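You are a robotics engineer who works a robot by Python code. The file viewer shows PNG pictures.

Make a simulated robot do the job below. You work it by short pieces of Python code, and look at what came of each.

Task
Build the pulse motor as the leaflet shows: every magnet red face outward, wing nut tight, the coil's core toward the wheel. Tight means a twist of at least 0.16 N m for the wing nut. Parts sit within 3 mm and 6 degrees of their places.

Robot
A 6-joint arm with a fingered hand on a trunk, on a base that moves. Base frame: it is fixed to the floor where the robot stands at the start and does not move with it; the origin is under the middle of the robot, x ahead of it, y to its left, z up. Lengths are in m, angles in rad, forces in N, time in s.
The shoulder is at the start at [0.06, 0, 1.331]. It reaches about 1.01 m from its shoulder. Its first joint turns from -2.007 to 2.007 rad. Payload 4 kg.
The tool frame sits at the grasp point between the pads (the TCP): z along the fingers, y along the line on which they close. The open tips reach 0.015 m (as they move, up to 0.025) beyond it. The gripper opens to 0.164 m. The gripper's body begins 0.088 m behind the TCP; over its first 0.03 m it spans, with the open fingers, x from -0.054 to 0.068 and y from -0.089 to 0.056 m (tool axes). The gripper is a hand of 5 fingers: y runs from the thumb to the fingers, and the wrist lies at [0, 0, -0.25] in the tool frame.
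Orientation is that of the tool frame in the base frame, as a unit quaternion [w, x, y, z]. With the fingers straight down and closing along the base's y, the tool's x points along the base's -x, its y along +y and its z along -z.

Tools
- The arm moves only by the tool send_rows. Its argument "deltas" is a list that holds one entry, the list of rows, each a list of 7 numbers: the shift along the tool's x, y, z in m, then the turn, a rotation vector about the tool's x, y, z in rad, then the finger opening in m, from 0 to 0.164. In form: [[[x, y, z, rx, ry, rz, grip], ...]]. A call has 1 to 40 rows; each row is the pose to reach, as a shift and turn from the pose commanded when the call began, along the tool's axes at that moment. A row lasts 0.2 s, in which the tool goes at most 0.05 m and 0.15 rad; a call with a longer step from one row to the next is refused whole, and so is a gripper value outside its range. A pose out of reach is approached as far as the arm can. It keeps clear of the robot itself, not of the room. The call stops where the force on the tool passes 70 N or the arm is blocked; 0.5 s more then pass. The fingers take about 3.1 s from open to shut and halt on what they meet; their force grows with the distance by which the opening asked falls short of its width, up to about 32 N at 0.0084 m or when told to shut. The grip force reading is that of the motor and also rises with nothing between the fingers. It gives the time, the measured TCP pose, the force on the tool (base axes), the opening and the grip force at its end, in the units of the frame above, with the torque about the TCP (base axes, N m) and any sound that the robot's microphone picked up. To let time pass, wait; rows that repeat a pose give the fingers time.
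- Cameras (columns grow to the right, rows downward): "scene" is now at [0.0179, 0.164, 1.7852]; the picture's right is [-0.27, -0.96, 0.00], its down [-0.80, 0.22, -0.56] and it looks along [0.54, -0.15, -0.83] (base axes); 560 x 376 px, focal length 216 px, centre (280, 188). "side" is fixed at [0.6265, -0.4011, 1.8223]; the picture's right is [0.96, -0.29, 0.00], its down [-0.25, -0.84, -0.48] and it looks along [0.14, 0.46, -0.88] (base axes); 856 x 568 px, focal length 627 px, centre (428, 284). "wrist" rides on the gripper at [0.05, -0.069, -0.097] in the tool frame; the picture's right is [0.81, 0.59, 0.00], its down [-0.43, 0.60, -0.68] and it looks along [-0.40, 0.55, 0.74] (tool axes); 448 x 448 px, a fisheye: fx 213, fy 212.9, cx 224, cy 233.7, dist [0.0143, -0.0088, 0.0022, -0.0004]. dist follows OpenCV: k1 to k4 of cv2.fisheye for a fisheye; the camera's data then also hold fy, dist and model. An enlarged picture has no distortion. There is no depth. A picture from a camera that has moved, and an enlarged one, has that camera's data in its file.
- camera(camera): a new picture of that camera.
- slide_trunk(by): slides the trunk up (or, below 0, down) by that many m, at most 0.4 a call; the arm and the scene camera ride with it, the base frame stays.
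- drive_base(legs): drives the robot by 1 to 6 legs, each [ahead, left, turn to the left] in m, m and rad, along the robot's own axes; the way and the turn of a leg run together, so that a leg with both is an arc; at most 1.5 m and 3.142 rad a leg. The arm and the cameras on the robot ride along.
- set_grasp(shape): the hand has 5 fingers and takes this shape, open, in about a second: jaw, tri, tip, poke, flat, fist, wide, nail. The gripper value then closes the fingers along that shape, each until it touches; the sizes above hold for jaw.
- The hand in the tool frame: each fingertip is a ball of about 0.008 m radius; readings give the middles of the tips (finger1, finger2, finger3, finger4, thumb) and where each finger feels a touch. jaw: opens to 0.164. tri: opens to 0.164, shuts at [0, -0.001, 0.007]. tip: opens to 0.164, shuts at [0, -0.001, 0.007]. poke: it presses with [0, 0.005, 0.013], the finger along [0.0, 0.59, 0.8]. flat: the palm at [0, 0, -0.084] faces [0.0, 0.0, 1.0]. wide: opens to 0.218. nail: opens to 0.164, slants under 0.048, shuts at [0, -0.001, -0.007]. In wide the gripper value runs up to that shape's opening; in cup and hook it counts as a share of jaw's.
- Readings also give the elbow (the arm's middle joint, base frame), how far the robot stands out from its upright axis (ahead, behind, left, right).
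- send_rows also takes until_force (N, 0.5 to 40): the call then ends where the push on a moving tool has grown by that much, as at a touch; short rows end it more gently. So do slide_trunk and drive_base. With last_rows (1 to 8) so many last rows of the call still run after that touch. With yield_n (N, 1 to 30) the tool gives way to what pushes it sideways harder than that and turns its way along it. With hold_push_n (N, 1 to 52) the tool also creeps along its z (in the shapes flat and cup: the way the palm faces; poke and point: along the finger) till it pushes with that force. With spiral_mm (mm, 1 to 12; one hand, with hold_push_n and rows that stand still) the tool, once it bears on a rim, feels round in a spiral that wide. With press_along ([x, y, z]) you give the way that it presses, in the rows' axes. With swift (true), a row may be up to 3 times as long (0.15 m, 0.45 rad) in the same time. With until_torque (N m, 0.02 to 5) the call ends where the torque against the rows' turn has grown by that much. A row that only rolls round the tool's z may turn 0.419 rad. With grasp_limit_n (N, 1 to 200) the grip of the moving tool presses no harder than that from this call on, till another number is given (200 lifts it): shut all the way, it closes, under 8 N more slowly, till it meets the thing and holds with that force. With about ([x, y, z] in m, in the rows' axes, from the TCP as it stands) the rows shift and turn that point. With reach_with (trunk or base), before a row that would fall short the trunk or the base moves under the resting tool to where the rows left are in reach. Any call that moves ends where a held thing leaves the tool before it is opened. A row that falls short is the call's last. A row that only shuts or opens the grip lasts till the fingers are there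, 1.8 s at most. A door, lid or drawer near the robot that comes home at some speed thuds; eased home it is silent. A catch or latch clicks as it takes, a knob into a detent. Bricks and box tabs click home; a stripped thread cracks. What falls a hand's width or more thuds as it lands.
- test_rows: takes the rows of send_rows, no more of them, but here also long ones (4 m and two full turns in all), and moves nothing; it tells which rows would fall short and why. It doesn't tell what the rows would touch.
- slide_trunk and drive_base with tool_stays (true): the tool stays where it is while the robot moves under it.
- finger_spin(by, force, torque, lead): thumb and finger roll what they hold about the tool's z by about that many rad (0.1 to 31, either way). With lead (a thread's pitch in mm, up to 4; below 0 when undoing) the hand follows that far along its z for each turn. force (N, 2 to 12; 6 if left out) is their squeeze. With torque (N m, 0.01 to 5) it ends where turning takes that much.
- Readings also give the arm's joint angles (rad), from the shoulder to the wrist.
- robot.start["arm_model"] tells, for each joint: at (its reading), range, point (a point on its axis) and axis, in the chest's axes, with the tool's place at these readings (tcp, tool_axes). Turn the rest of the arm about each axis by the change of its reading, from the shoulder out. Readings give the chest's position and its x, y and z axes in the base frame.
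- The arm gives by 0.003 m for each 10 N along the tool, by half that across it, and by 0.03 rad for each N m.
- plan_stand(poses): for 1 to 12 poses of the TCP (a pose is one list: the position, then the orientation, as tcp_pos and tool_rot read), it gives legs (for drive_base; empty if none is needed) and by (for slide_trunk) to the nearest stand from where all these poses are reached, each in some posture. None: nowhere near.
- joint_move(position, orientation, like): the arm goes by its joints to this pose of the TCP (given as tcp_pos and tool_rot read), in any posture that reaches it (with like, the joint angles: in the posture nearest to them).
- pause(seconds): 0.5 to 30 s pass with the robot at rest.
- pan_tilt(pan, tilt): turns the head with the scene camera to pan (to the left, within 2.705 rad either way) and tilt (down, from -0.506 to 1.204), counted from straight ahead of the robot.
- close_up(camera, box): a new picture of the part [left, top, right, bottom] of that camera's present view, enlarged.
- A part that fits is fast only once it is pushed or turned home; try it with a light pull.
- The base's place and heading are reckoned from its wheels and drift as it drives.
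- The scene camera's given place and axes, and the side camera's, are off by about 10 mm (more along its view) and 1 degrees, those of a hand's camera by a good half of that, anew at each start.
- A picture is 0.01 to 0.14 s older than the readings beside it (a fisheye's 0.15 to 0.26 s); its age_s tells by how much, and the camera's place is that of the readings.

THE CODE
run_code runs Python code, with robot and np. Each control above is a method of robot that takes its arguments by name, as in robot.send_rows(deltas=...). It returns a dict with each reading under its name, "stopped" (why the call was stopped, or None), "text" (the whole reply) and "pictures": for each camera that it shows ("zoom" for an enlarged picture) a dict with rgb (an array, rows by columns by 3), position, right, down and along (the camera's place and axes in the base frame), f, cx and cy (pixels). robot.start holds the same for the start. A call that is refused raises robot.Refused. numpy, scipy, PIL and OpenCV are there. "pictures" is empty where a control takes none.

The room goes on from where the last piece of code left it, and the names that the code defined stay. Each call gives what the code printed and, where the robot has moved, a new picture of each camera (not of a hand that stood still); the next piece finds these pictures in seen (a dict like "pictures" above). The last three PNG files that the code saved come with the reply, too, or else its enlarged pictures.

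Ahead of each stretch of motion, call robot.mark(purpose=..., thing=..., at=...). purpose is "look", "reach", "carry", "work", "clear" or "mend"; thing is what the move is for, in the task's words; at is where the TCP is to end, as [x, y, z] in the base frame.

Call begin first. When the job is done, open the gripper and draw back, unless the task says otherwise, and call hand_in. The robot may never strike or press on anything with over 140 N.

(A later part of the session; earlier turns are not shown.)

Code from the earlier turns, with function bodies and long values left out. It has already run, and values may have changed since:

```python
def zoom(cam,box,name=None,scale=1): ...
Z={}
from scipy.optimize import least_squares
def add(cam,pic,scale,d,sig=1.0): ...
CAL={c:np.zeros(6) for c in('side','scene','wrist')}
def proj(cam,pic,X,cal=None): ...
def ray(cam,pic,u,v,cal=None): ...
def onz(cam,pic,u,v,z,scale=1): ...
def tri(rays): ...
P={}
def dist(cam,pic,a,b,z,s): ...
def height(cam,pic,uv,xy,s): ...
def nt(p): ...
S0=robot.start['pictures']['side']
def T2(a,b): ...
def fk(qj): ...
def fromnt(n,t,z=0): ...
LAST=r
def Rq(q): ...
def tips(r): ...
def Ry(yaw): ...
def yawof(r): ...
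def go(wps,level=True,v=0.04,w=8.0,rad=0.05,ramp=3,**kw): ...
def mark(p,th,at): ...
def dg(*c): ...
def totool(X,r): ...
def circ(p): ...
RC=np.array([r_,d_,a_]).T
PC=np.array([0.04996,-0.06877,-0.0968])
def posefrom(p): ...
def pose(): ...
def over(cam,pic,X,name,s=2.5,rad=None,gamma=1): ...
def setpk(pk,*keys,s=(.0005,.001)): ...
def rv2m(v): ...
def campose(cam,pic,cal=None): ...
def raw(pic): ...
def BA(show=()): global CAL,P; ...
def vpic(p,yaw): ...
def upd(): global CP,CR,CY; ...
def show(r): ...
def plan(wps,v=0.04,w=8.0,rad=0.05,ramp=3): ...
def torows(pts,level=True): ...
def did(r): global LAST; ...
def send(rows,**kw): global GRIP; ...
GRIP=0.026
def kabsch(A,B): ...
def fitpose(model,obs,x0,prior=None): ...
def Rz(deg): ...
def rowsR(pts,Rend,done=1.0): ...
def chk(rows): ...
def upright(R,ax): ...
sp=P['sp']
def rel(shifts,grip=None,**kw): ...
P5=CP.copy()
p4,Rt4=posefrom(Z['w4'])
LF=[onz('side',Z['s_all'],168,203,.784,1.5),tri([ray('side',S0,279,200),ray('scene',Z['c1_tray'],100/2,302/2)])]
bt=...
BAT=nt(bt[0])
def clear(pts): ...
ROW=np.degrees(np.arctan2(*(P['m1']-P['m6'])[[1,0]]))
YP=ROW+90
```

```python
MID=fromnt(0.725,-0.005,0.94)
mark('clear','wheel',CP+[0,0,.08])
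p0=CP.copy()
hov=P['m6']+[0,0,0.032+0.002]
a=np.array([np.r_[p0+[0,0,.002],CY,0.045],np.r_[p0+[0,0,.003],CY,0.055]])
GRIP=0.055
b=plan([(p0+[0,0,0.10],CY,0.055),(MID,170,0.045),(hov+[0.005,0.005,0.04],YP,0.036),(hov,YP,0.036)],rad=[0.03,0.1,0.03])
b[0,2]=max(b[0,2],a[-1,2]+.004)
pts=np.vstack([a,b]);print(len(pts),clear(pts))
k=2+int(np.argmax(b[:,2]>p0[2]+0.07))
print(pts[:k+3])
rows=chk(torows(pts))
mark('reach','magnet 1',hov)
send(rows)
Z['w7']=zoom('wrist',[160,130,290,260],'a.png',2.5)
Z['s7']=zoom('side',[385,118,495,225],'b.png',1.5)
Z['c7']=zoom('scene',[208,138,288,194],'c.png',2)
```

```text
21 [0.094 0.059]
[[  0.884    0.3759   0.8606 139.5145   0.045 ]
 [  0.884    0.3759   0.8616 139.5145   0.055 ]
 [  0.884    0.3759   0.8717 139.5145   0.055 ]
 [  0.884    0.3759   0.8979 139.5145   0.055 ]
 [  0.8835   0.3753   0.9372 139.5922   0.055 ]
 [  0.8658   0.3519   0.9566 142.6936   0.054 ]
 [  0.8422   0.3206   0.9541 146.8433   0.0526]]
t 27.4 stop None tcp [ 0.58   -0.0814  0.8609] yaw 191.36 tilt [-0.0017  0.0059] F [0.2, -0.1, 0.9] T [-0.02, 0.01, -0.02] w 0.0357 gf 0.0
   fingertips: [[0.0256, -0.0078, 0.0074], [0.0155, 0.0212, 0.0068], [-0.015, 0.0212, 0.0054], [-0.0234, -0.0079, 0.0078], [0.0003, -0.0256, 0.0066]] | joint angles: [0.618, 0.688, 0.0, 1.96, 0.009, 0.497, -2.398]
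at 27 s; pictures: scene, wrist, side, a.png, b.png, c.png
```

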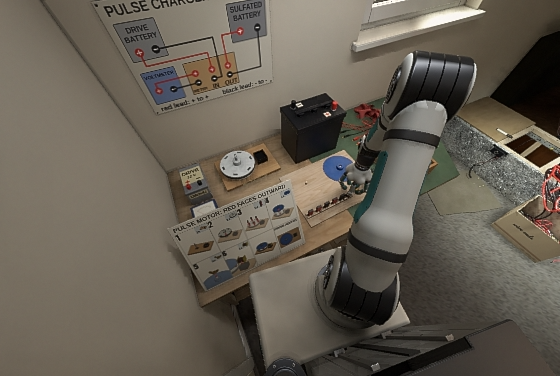

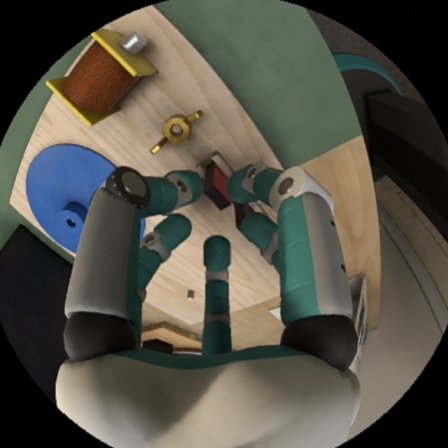

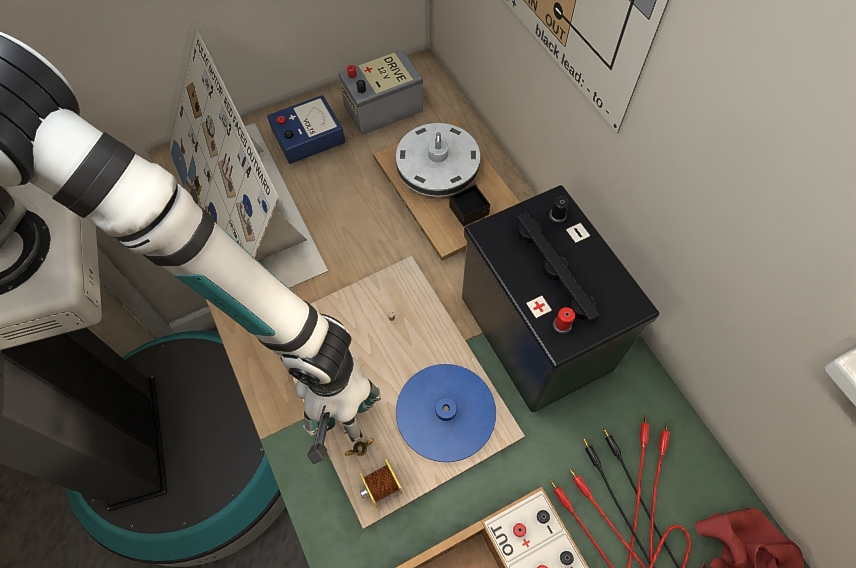

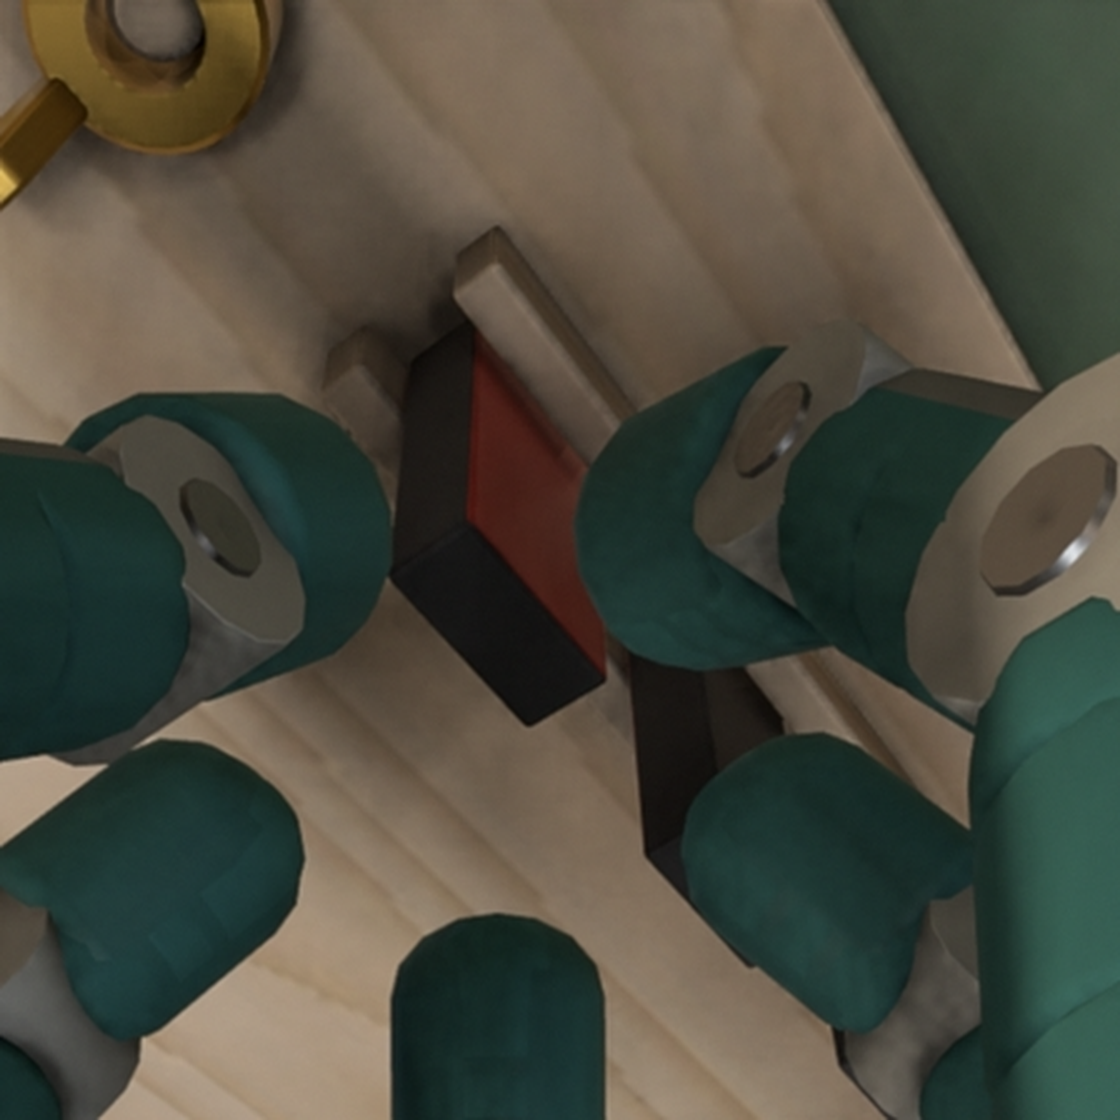

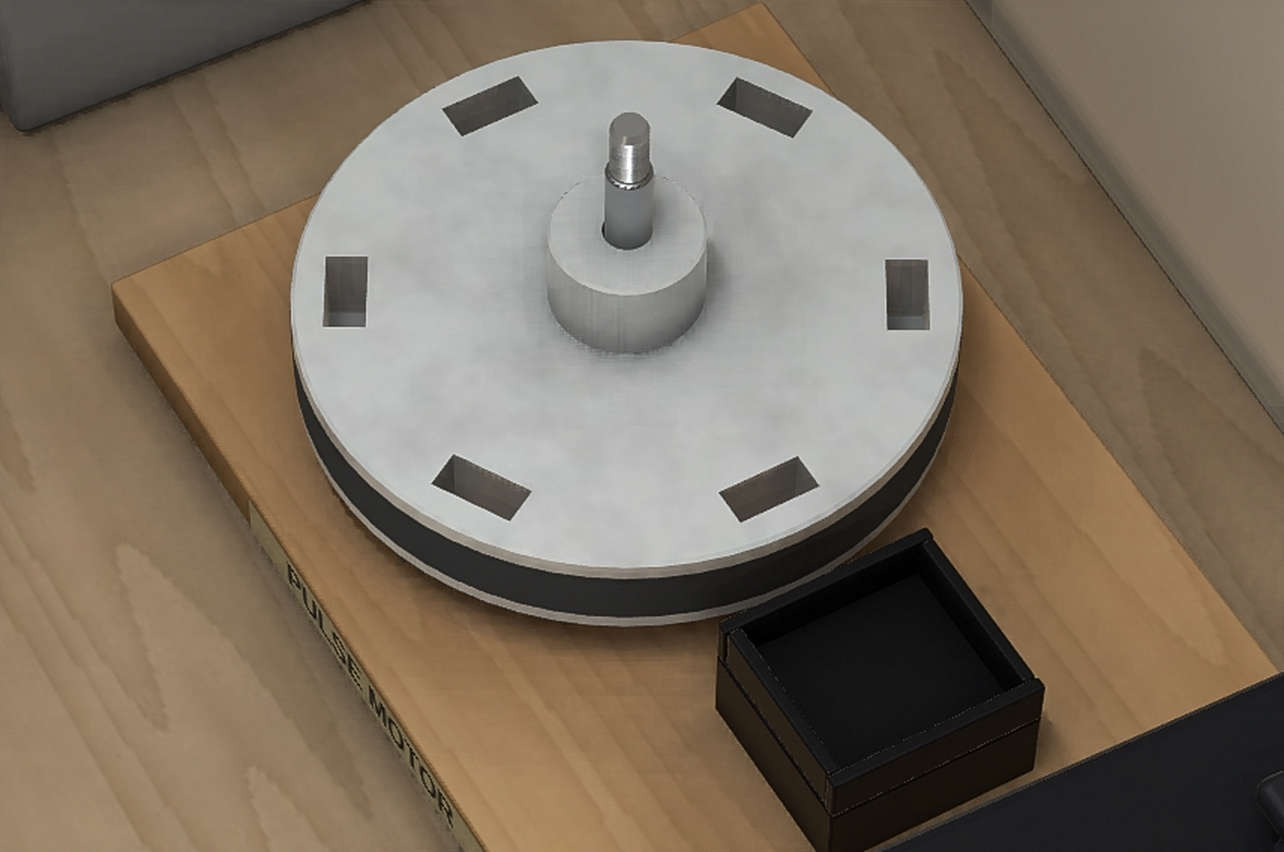

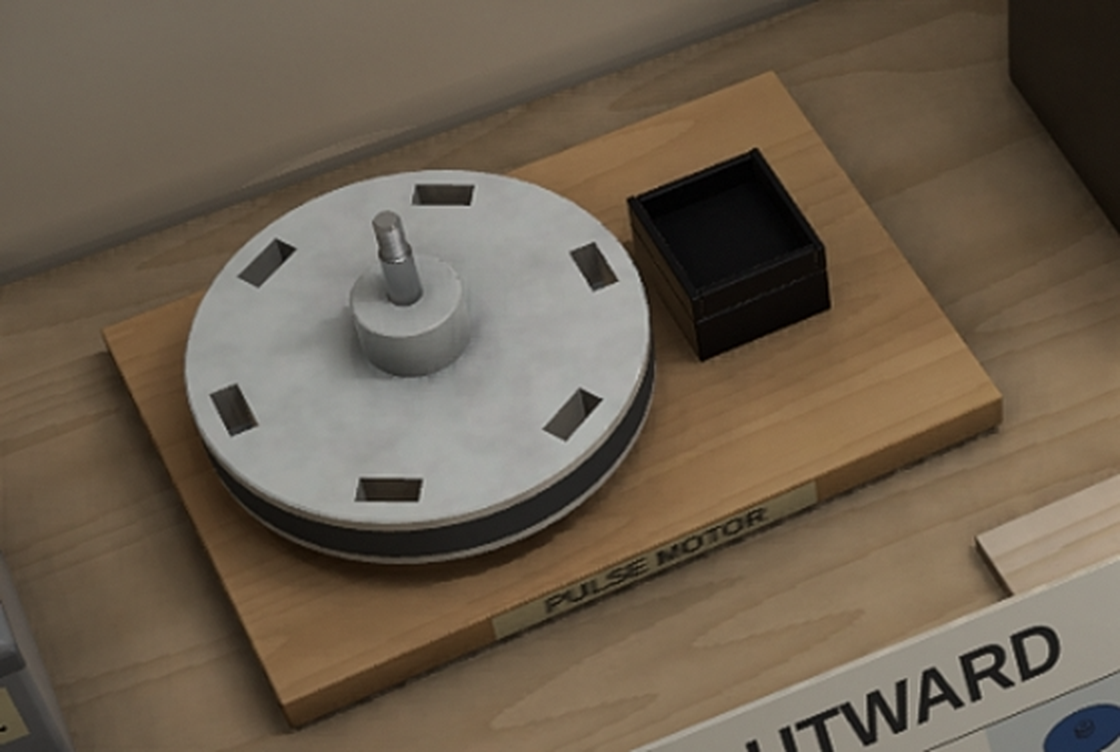

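```python
R7=LAST
Z['w7_nut']=zoom('wrist',[140,92,215,167],'a.png',2)
Z['w7_coil']=zoom('wrist',[45,20,165,135],'b.png',2.5)
Z['w7_blue']=zoom('wrist',[50,195,105,250],'c.png',1.5)
cs=[onz('wrist',Z['w7'],*uv,P['m6'][2],2.5) for uv in [(470,521),(390,577),(529,727),(607,679)]]
print(np.array(cs),[np.linalg.norm(cs[i]-cs[(i+1)%4]) for i in range(4)],np.mean(cs,0)-P['m6'],height('wrist',Z['w7'],(472,320),cs[0],2.5),height('wrist',Z['w7'],(412,361),cs[1],2.5))
```

```text
[[ 0.5766 -0.0928  0.8332]
 [ 0.5857 -0.0908  0.8332]
 [ 0.5815 -0.0701  0.8332]
 [ 0.5723 -0.0721  0.8332]] [np.float64(0.009344093351296948), np.float64(0.02114354123265608), np.float64(0.009387348338681467), np.float64(0.021194412120739883)] [ 0.0007 -0.0004  0.    ] 0.7915459617670235 0.7890658311095422
at 27 s; pictures: a.png, b.png, c.png
```

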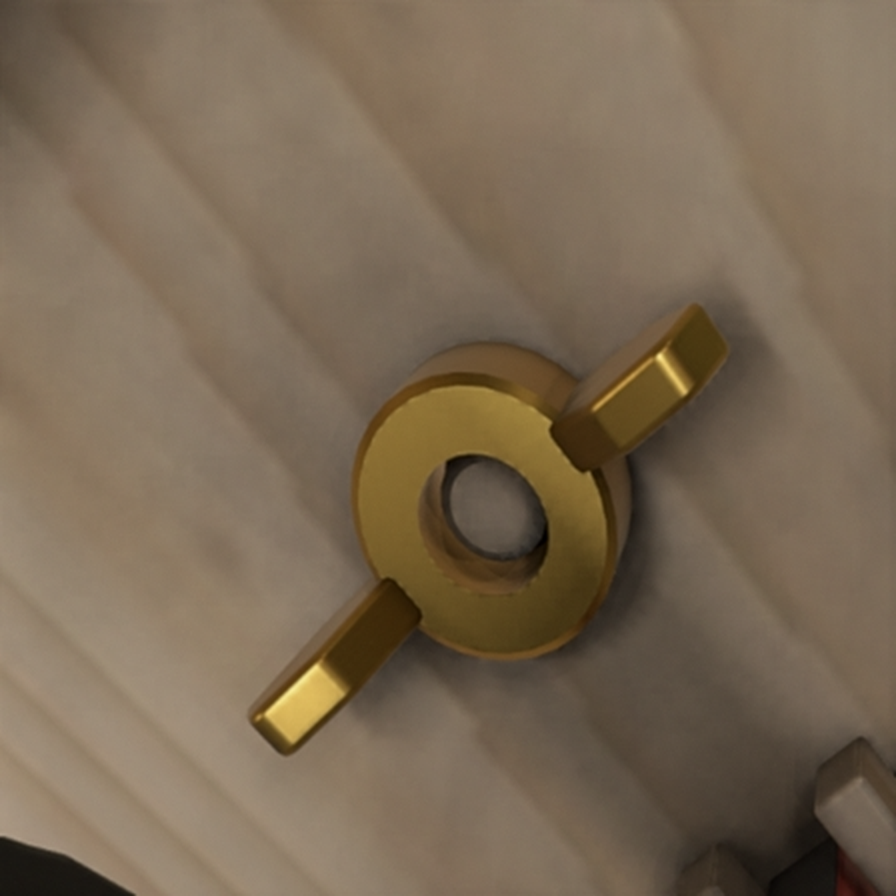

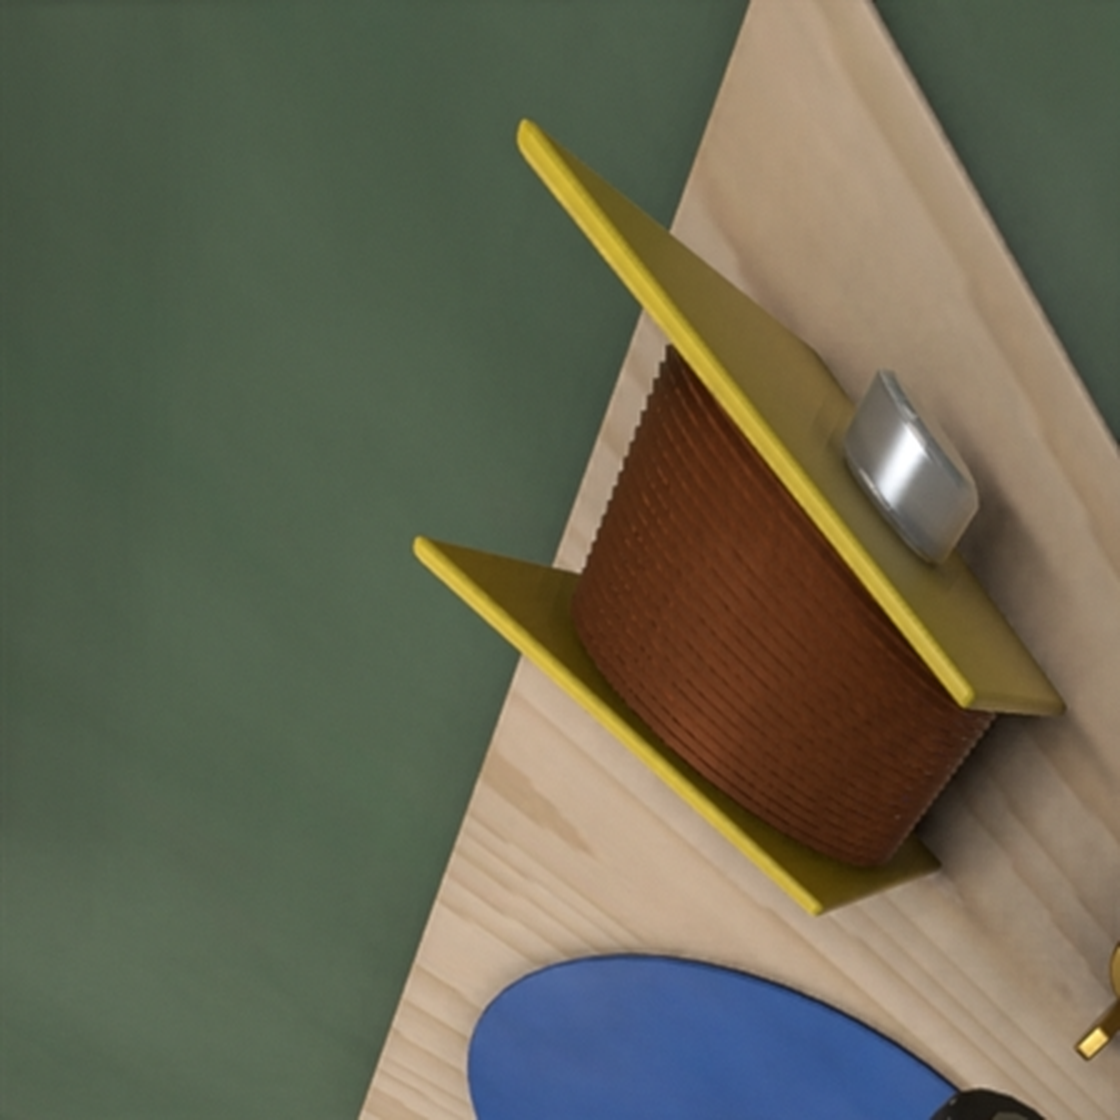

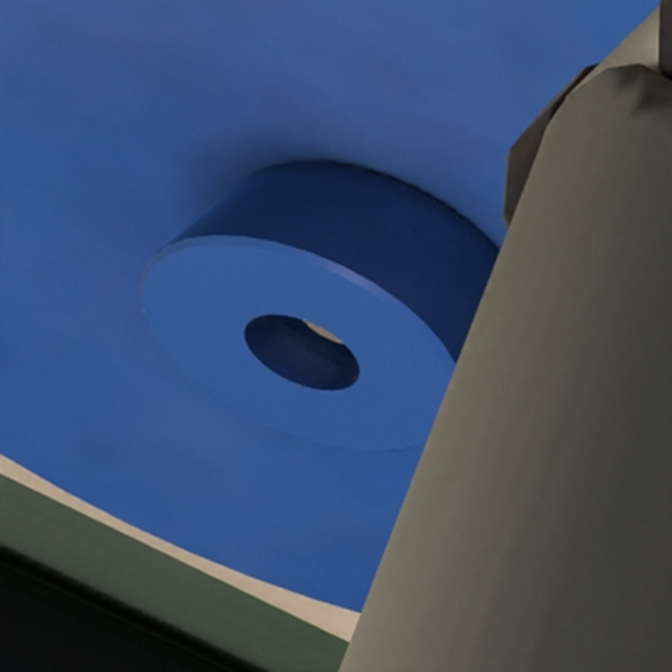

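```python
setpk('k7','w7','w7_nut','w7_coil','w7_blue')
add('wrist',Z['w7'],2.5,dict(m6=dg((470,521),(390,577),(529,727),(607,679))),0.8)
add('wrist',Z['w7_nut'],2,dict(nut=(484,523)),1)
add('wrist',Z['w7_coil'],2.5,dict(c_fm=(524,132),c_fp=(964,700),c_bm=(420,546),c_bp=(815,909)),1.5)
add('wrist',Z['w7_blue'],1.5,dict(bh=(302,352)),1)
add('side',Z['s7'],1.5,dict(uc=dg((326,256),(368,256),(366,327),(323,327)),ub=dg((442,110),(520,76),(538,103),(461,136)),ua=dg((736,77),(812,111),(794,138),(717,104)),uf=dg((885,259),(928,260),(930,330),(887,330)),ue=dg((719,491),(799,456),(820,485),(740,522)),ud=dg((454,455),(532,490),(511,521),(431,484)),sp=(629,125.5)),0.6)
add('scene',Z['c7'],2,dict(uc=dg((360,478),(421,477),(421,502),(355,502)),ub=dg((209,393),(237,383),(258,426),(230,437)),ua=dg((274,238),(297,249),(259,287),(237,276)),uf=dg((416,184),(474,185),(471,206),(412,205)),ue=dg((569,250),(596,241),(619,282),(591,291)),ud=dg((581,388),(603,400),(565,441),(542,429)),sp=(387,219)),0.6)
BA(['sp','m1','m2','m3','m4','m5','m6','nut','bh']+['u'+k for k in 'abcdef'])
U=np.array([P['u'+k] for k in 'abcdef']);WC=U.mean(0);print(WC,np.linalg.norm((U-WC)[:,:2],axis=1),np.degrees(np.arctan2(*(U-WC)[:,[1,0]].T)))
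def ptool(key):
    p,R=posefrom(Z[key]);k=CAL[Z[key]['pk']];c=Z[key]['position'];E=rv2m(k[3:]);return c+k[:3]+E@(p-c),E@R
print((P['m6']-ptool('w7')[0])@ptool('w7')[1])
```

```text
chi2 129.44421930369919 dof 304
side [-0.8  2.8 -5.2 -8.7  2.7 12.4] [2.2 1.9 1.7 1.6 2.  1.5]
scene [ 1.8  0.4  5.4  7.4 -9.5 18.9] [1.8 1.9 1.8 1.9 1.7 1.3]
wrist [ 3.8  2.4 -3.6 -5.2  9.3  4.9] [0.4 0.8 1.1 1.2 1.4 1.5]
ep [-3.1 -1.2 -0.1 -0.   0.1 -1.9] 
k0 [-0.  -0.1  0.3  0.4  0.4  0.2] 
k1 [ 0.5 -0.6 -0.1 -1.2 -0.4 -1.1] 
k2 [ 0.4  0.2  0.4  0.6 -0.5 -0.3] 
k3 [-0.2  0.1  0.   0.2  0.3 -0.1] 
k4 [-0.2  0.5 -0.1  0.5  0.   1.6] 
k6 [-0.  -0.5 -0.7 -0.5  0.  -0.2] 
k7 [-0.5  0.1  0.4  0.1 -0.1  0.1] 
sp [0.8854 0.3776 0.903 ] [0.8 0.6 1.3]
m1 [0.537  0.1246 0.8329] [0.7 0.7 1.3]
m2 [0.5452 0.0834 0.8329] [0.6 0.6 1.3]
m3 [0.5536 0.0422 0.8329] [0.6 0.6 1.3]
m4 [0.562  0.0014 0.8328] [0.6 0.6 1.3]
m5 [ 0.5702 -0.0399  0.8328] [0.6 0.6 1.3]
m6 [ 0.5786 -0.081   0.833 ] [0.6 0.6 1.2]
nut [ 0.5891 -0.133   0.8015] [0.6 0.6 1.4]
bh [ 0.7429 -0.114   0.811 ] [0.6 0.5 1.3]
ua [0.9384 0.4262 0.8405] [0.9 0.9 1.4]
ub [0.8708 0.4479 0.8406] [0.9 0.8 1.4]
uc [0.8182 0.4002 0.8408] [0.8 0.8 1.4]
ud [0.8329 0.3309 0.8406] [0.8 0.7 1.4]
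ue [0.9007 0.3092 0.8408] [0.8 0.7 1.4]
uf [0.953  0.3566 0.8408] [0.9 0.8 1.4]
[0.8857 0.3785 0.8407] [0.0711 0.0709 0.0709 0.0711 0.0709 0.0708] [  42.1513  102.1066  162.1506 -137.9432  -77.7768  -18.0182]
[0.0008 0.0003 0.0283]
at 27 s; pictures: none, as the robot has not moved
```

```python
pc,Rc_=ptool('w7')
tgt=P['m6']+[0,0,-0.0015]-(pc-CP)
mark('reach','magnet 1',tgt)
pts=plan([(tgt,YP,0.034)],v=0.012,ramp=2)
pts=np.vstack([pts,np.r_[tgt,YP,0.0]])
send(torows(pts),grasp_limit_n=12)
Z['w8']=zoom('wrist',[160,150,290,280],'a.png',2.5)
```

```text
t 29.8 stop None tcp [ 0.5784 -0.0811  0.831 ] yaw 191.40 tilt [-0.0016  0.0054] F [0.2, -0.5, -0.3] T [-0.01, 0.0, -0.01] w 0.0171 gf 12.2
   fingertips: [[0.0112, -0.0032, 0.0066], [0.0096, 0.0125, 0.0061], [-0.0097, 0.0141, 0.0055], [-0.0095, -0.003, 0.0071], [-0.0007, -0.0185, 0.0054]] | touch: [[0.0065, -0.0042, 0.0061], [0.0047, 0.0105, 0.0058], [-0.0057, 0.0099, 0.0062], [-0.0047, -0.0023, 0.0067], [0.0007, -0.0123, 0.006]] | joint angles: [0.62, 0.757, 0.0, 1.939, 0.009, 0.447, -2.4]
at 30 s; pictures: scene, wrist, side, a.png
```

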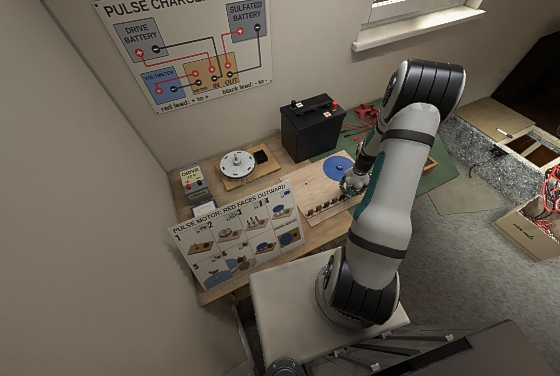

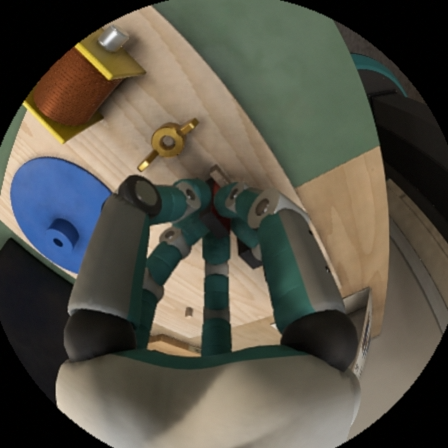

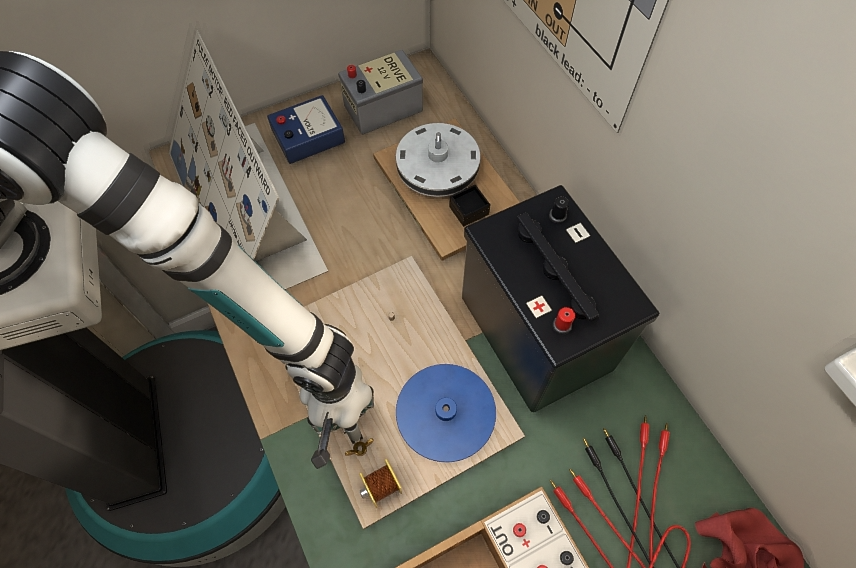

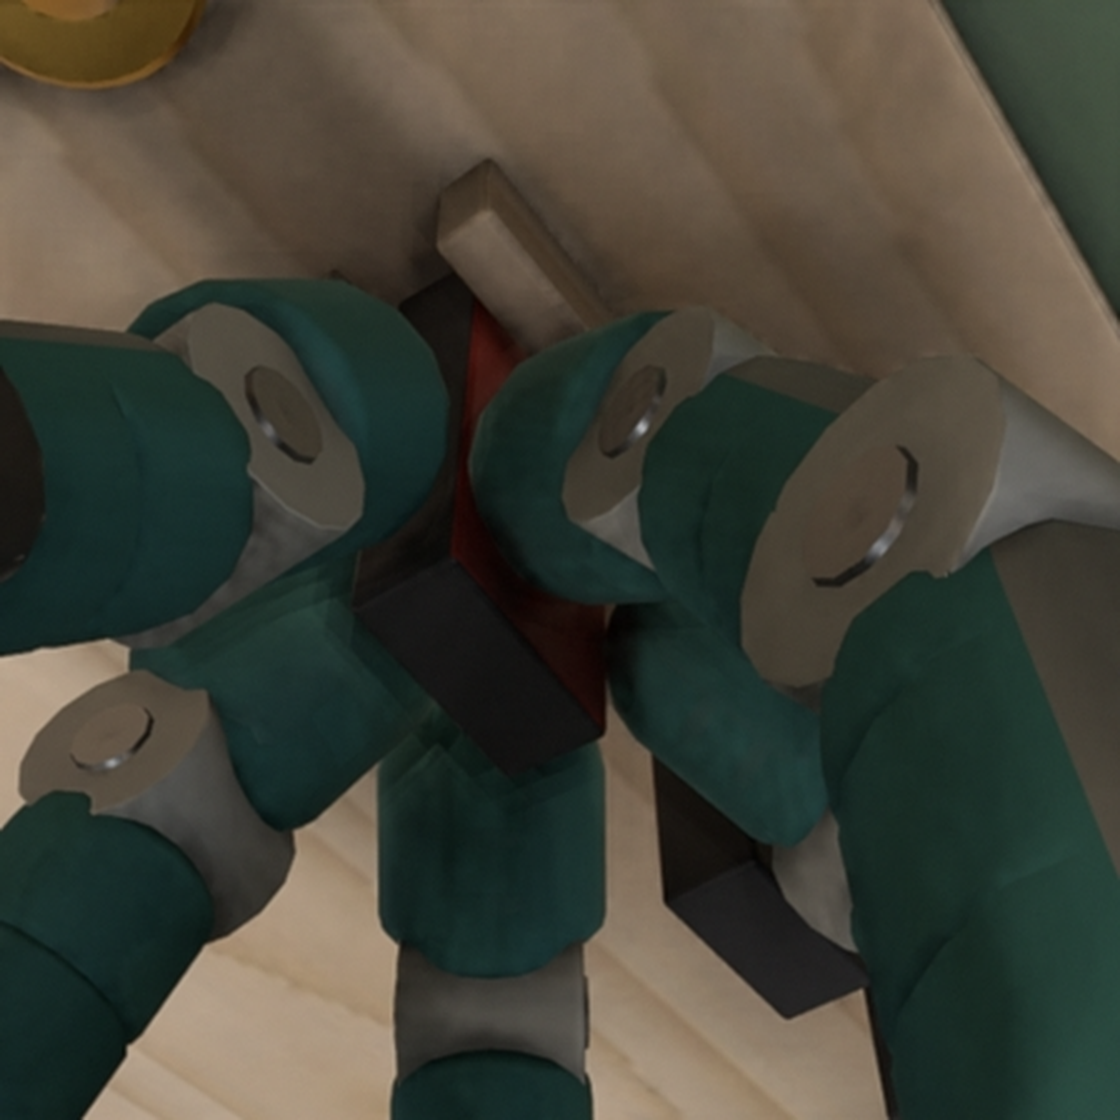

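```python
HX,HY,HL=0.00467,0.0106,0.044
MM={f'{z}{a}{b}':np.array([HX*(1 if a=='+' else -1),HY*(1 if b=='+' else -1),0 if z=='t' else HL]) for z in 'tb' for a in '+-' for b in '+-'}
def toolpic(pic):
    d={k:pic[k] for k in('f','cx','cy','rgb')};d.update(position=PC,right=RC[:,0],down=RC[:,1],along=RC[:,2]);return d
def magfit(pic,pts,s=2.5,prior=np.array([.003,.003,.002,.05,.05,.05]),x0=np.array([0,0,-.002,0,0,0.])):
    tp=toolpic(pic);x=fitpose(MM,[('wrist',tp,s,n,uv,0.6) for n,uv in pts.items()],x0,prior)
    print(' bottom',rv2m(x[3:])@[0,0,HL]+x[:3]);return x
xm=magfit(Z['w8'],{'t+-':(455,559),'t--':(355,609),'t-+':(514,779),'t++':(605,733),'b--':(399,303)})
GRIP=0.0
tgt=P['ub']+[0,0,0.008+0.042]
yw=102.1
wps=[(CP+[0,0,0.085],YP-5,0),(MID+[0,0,-.005],160,0),(np.r_[P['uc'][:2]+[-.015,.005],0.935],115,0),(tgt+[0,0,0.035],yw,0),(tgt,yw,0)]
pts=plan(wps,rad=[0.045,0.1,0.05,0.02]);print(len(pts),clear(pts))
mark('carry','magnet 1',tgt-[0,0,.03])
send(chk(torows(pts)))
Z['w9']=zoom('wrist',[170,140,280,270],'a.png',2.5)
Z['s9']=zoom('side',[375,90,485,190],'b.png',1.5)
Z['c9']=zoom('scene',[200,125,270,185],'c.png',2)
```

```text
fit [-0.0002  0.0003 -0.0024  0.0103  0.0361  0.0512] sd [0.24 0.29 0.44 3.94 3.95 5.55] res [ 0.4 -0.3 -0.9  1.1 -1.8 -1.6  2.1  0.4  0.2  0.4 -0.1  0.1 -0.2  0.2  0.7  1. ]
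 bottom [ 0.0014 -0.0001  0.0416]
20 [0.06  0.072]
t 35.0 stop None tcp [0.8701 0.447  0.8881] yaw 102.44 tilt [ 0.0016 -0.0065] F [-0.2, -0.3, 0.4] T [-0.02, 0.04, -0.01] w 0.0175 gf 12.3
   fingertips: [[0.0099, -0.0043, 0.0064], [0.0102, 0.0105, 0.0049], [-0.0099, 0.0101, 0.0047], [-0.01, -0.0041, 0.0061], [0.0005, -0.0158, 0.005]] | touch: [[0.0061, -0.0029, 0.0058], [0.0042, 0.0103, 0.0041], [-0.006, 0.0104, 0.0047], [-0.0053, -0.0028, 0.0054], [-0.0002, -0.0102, 0.0047]] | joint angles: [-0.353, 1.215, 0.0, 0.822, -0.005, 1.103, 0.136]
at 35 s; pictures: scene, wrist, side, a.png, b.png, c.png
```

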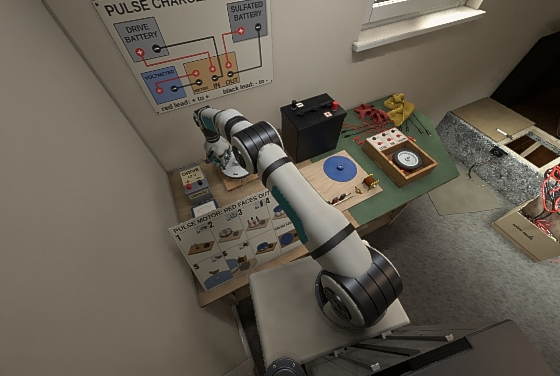

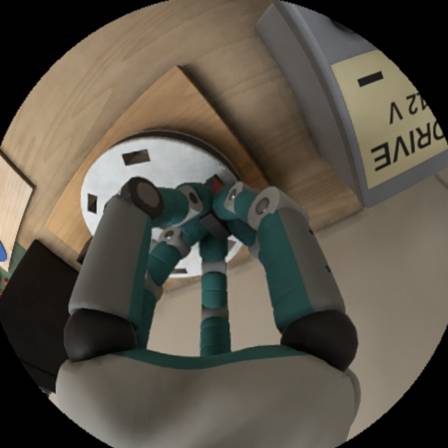

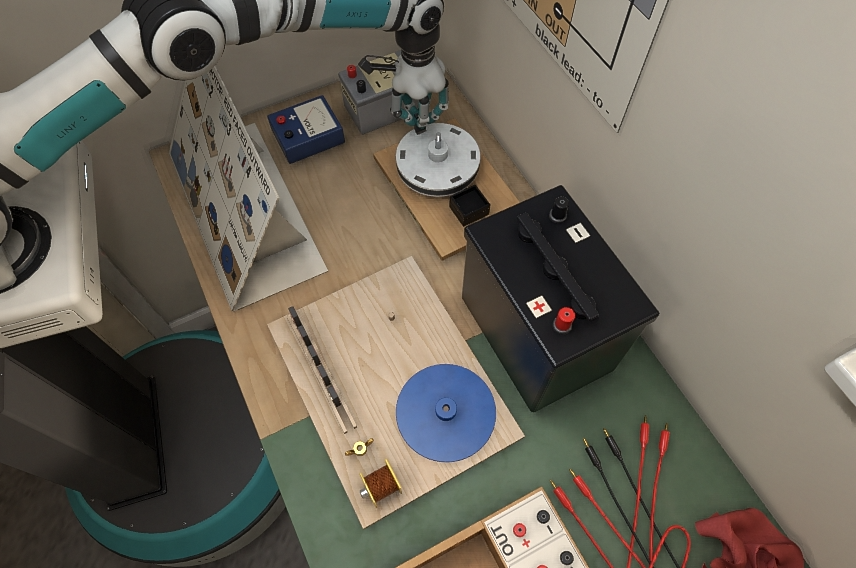

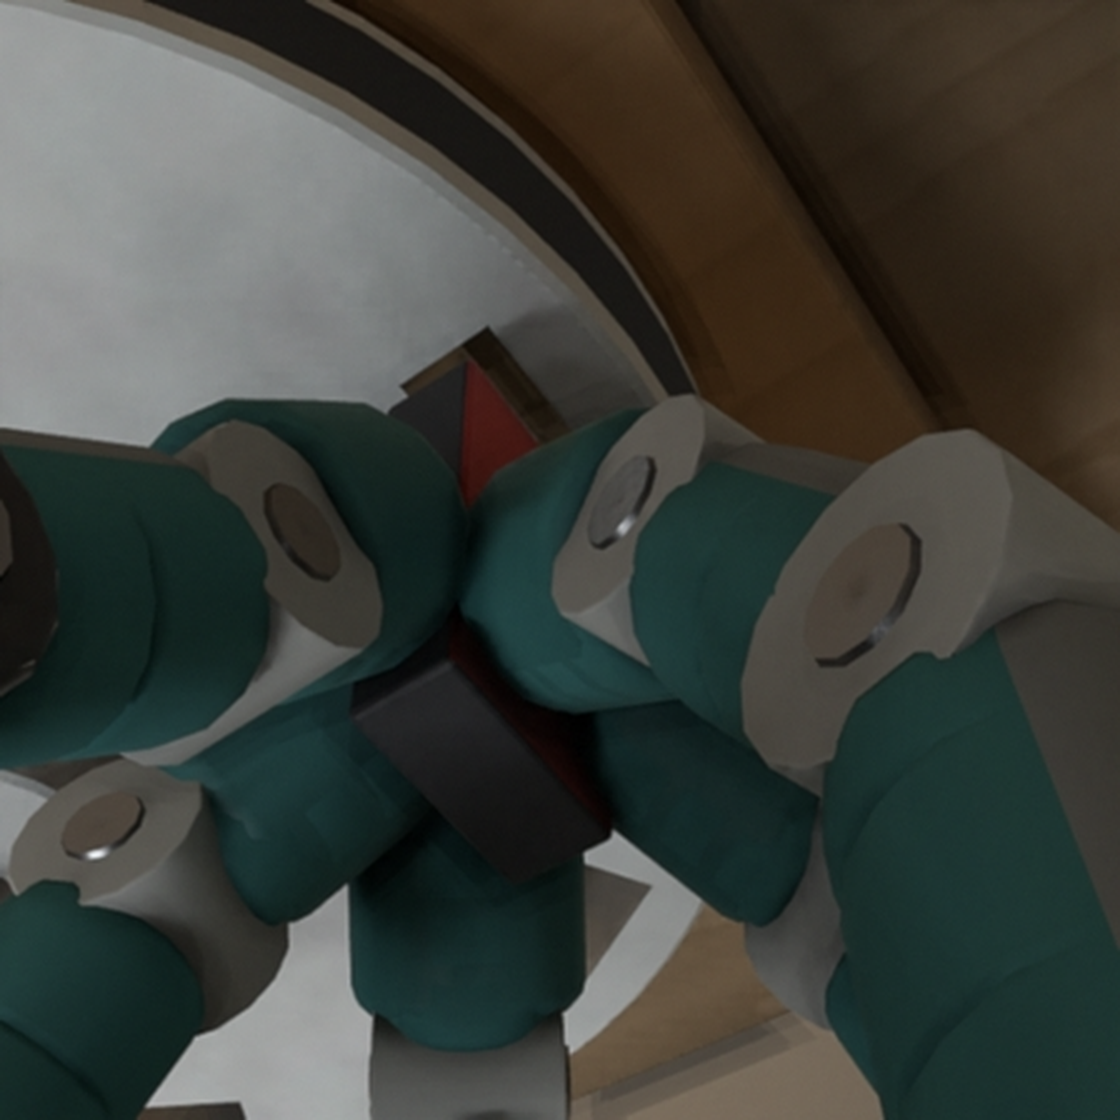

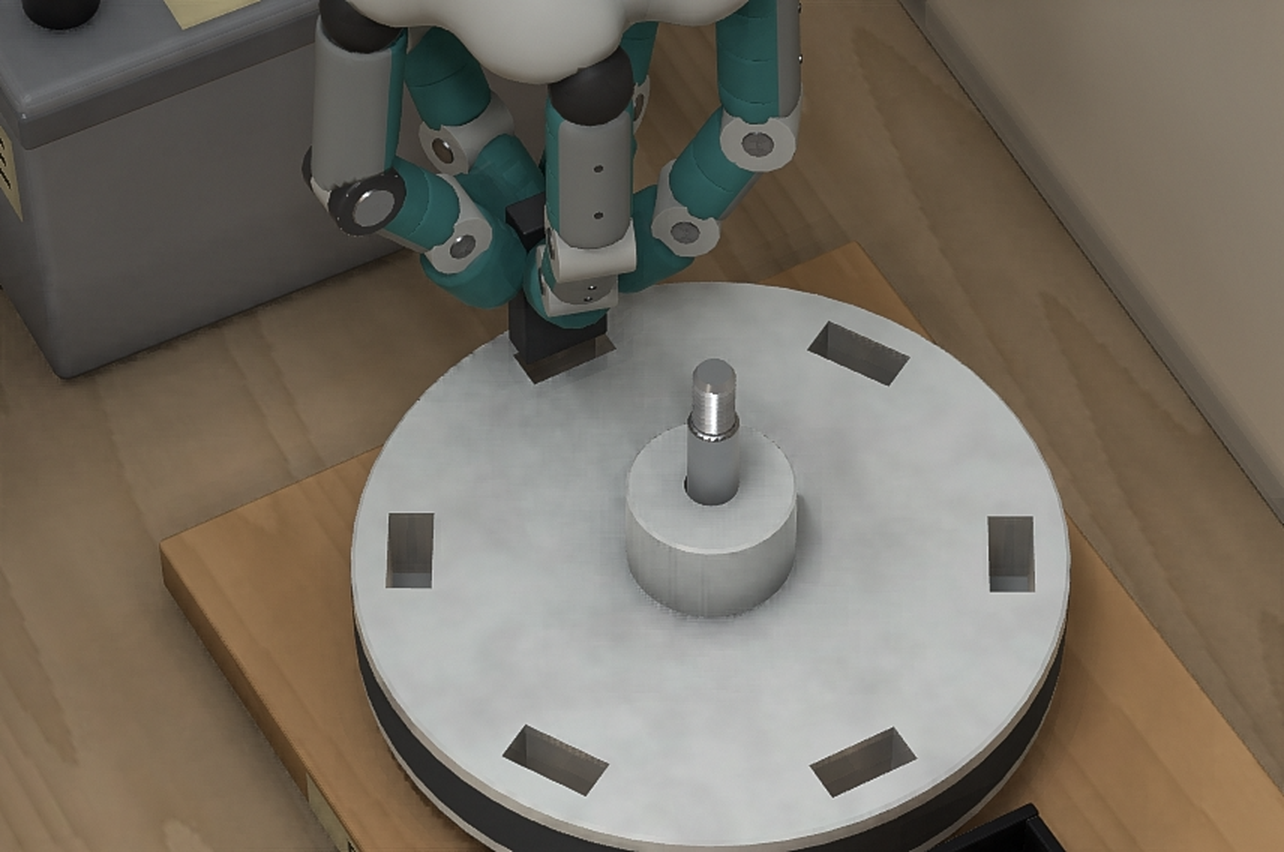

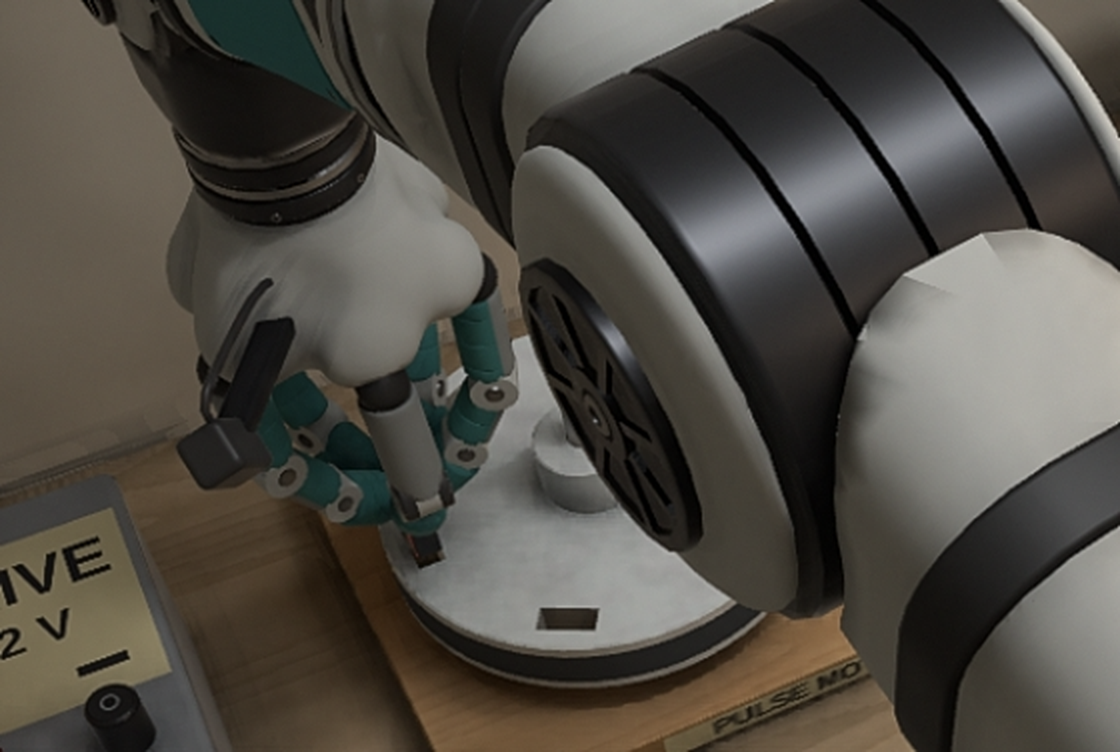

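```python
PX,PY=0.00527,0.0113
def Rp(ang): return Ry(ang)
def relfit(mobs,pobs,pc,pang,myaw=None,verbose=True):
    """joint fit: magnet pose, pocket pose (x,y,yaw), small wrist shift. obs: (cam,pic,scale,name,uv); names in the tool's signs"""
    R0=CR;p0=CP+CR@[0,0,-.002]
    def res(x):
        Rm=rv2m(x[3:6])@R0;pm=p0+x[:3];Rk=Ry(pang+np.degrees(x[8]));pk=pc+np.r_[x[6:8],x[12]]
        r=[]
        for c,p,s,n,uv in mobs:
            r.append((proj(c,p,Rm@MM[n]+pm-(x[9:12] if c=='wrist' else 0))-np.array(uv)/s)/0.7)
        for c,p,s,n,uv in pobs:
            X=pk+Rk@np.array([PX*(1 if n[0]=='+' else -1),PY*(1 if n[1]=='+' else -1),0])
            r.append((proj(c,p,X-(x[9:12] if c=='wrist' else 0))-np.array(uv)/s)/0.7)
        r.append(x/np.array([.003,.003,.003,.06,.06,.06,.0005,.0005,.01,.0008,.0008,.0008,.0003]))
        return np.concatenate(r)
    s=least_squares(res,np.zeros(13),x_scale=.001);x=s.x
    Rm=rv2m(x[3:6])@R0;pm=p0+x[:3];Rk=Ry(pang+np.degrees(x[8]));pk=pc+np.r_[x[6:8],x[12]]
    bot=Rm@[0,0,HL]+pm;C=np.linalg.inv(s.jac.T@s.jac)
    dy=(np.degrees(np.arctan2(Rk[1,0],Rk[0,0])-np.arctan2(Rm[1,0],Rm[0,0]))+180)%360-180
    print('res',np.round(s.fun[:-13],1));print('x mm',np.round(x*1000,1))
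    print('bottom-pocket base',np.round((bot-pk)*1000,2),'pocket axes',np.round((bot-pk)@Rk*1000,2),'axis tilt',np.round(Rm[:2,2],4),'dyaw',round(dy,2),'+-',np.round(np.degrees(np.sqrt(C[5,5])),2))
    return dict(bot=bot,pk=pk,Rm=Rm,Rk=Rk,bt=(bot-x[9:12]-CP)@CR,w=x[9:12])
w,s=Z['w9'],Z['s9']
F=relfit([('wrist',w,2.5,n,uv) for n,uv in {'t+-':(449,656),'t--':(351,718),'t-+':(517,880),'t++':(611,834),'b+-':(469,361),'b--':(389,411)}.items()]+
 [('side',s,1.5,n,uv) for n,uv in {'b--':(527,364),'b-+':(606,333),'b+-':(510,340),'t+-':(506,207),'t--':(523,236)}.items()],
 [('wrist',w,2.5,'+-',(488,326)),('wrist',w,2.5,'--',(400,386)),('side',s,1.5,'--',(533,384)),('side',s,1.5,'-+',(616,349)),('side',s,1.5,'+-',(513,356))],P['ub'],102.1)
print(F['bt'])
```

```text
res [ 0.9  1.2 -0.9 -1.5 -0.6  0.7  0.9 -0.3  0.2 -0.9 -0.4  0.6  0.8  1.1 -0.2 -0.3 -0.4 -0.9 -0.8  1.4  1.  -1.  -0.2  0.2 -0.  -0.4  0.8  0.4 -0.2  0.  -0.2
 -0.8]
x mm [ -1.2   0.    1.6   7.2   1.  -20.3  -0.    0.1  -1.   -1.7   0.1   0.1  -0. ]
bottom-pocket base [-1.84 -0.9   7.22] pocket axes [-0.49 -1.98 -7.22] axis tilt [0.0006 0.0007] dyaw 0.77 +- 0.32
[0.0001 0.0005 0.0405]
at 35 s; pictures: none, as the robot has not moved
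```

```python
def rel(shifts,dyaw=0,rv=None,**kw):
    v=CR.T@(np.array([0,0,np.radians(dyaw)])+(0 if rv is None else np.array(rv)))
    rows=[[float(a) for a in np.r_[CR.T@np.array(s[:3],float),v,(s[3] if len(s)>3 else GRIP)]] for s in shifts]
    p0=CP.copy();send(rows,**kw);print('   moved mm',np.round((CP-p0)*1000,2))
d=F['pk']-F['bot']
rel([[d[0],d[1],-0.003],[d[0],d[1],-0.0052]],dyaw=0.7)
Z['w10']=zoom('wrist',[190,155,250,215],'a.png',2)
Z['s10']=zoom('side',[395,110,450,147],'b.png',1.5)
```

```text
t 35.8 stop None tcp [0.8716 0.4479 0.8824] yaw 102.95 tilt [ 0.0011 -0.0094] F [-0.1, 0.0, -0.5] T [-0.02, 0.03, 0.01] w 0.0175 gf 12.1
   fingertips: [[0.0099, -0.0043, 0.0064], [0.0102, 0.0105, 0.0049], [-0.0099, 0.0101, 0.0047], [-0.01, -0.0041, 0.0061], [0.0005, -0.0158, 0.005]] | touch: [[0.0059, -0.0033, 0.0056], [0.005, 0.0104, 0.0045], [-0.0062, 0.009, 0.0057], [-0.0042, -0.003, 0.0061], [-0.0011, -0.0109, 0.0052]] | joint angles: [-0.354, 1.237, 0.0, 0.792, -0.007, 1.112, 0.129]
   moved mm [ 1.55  0.91 -5.74]
at 36 s; pictures: scene, wrist, side, a.png, b.png
```

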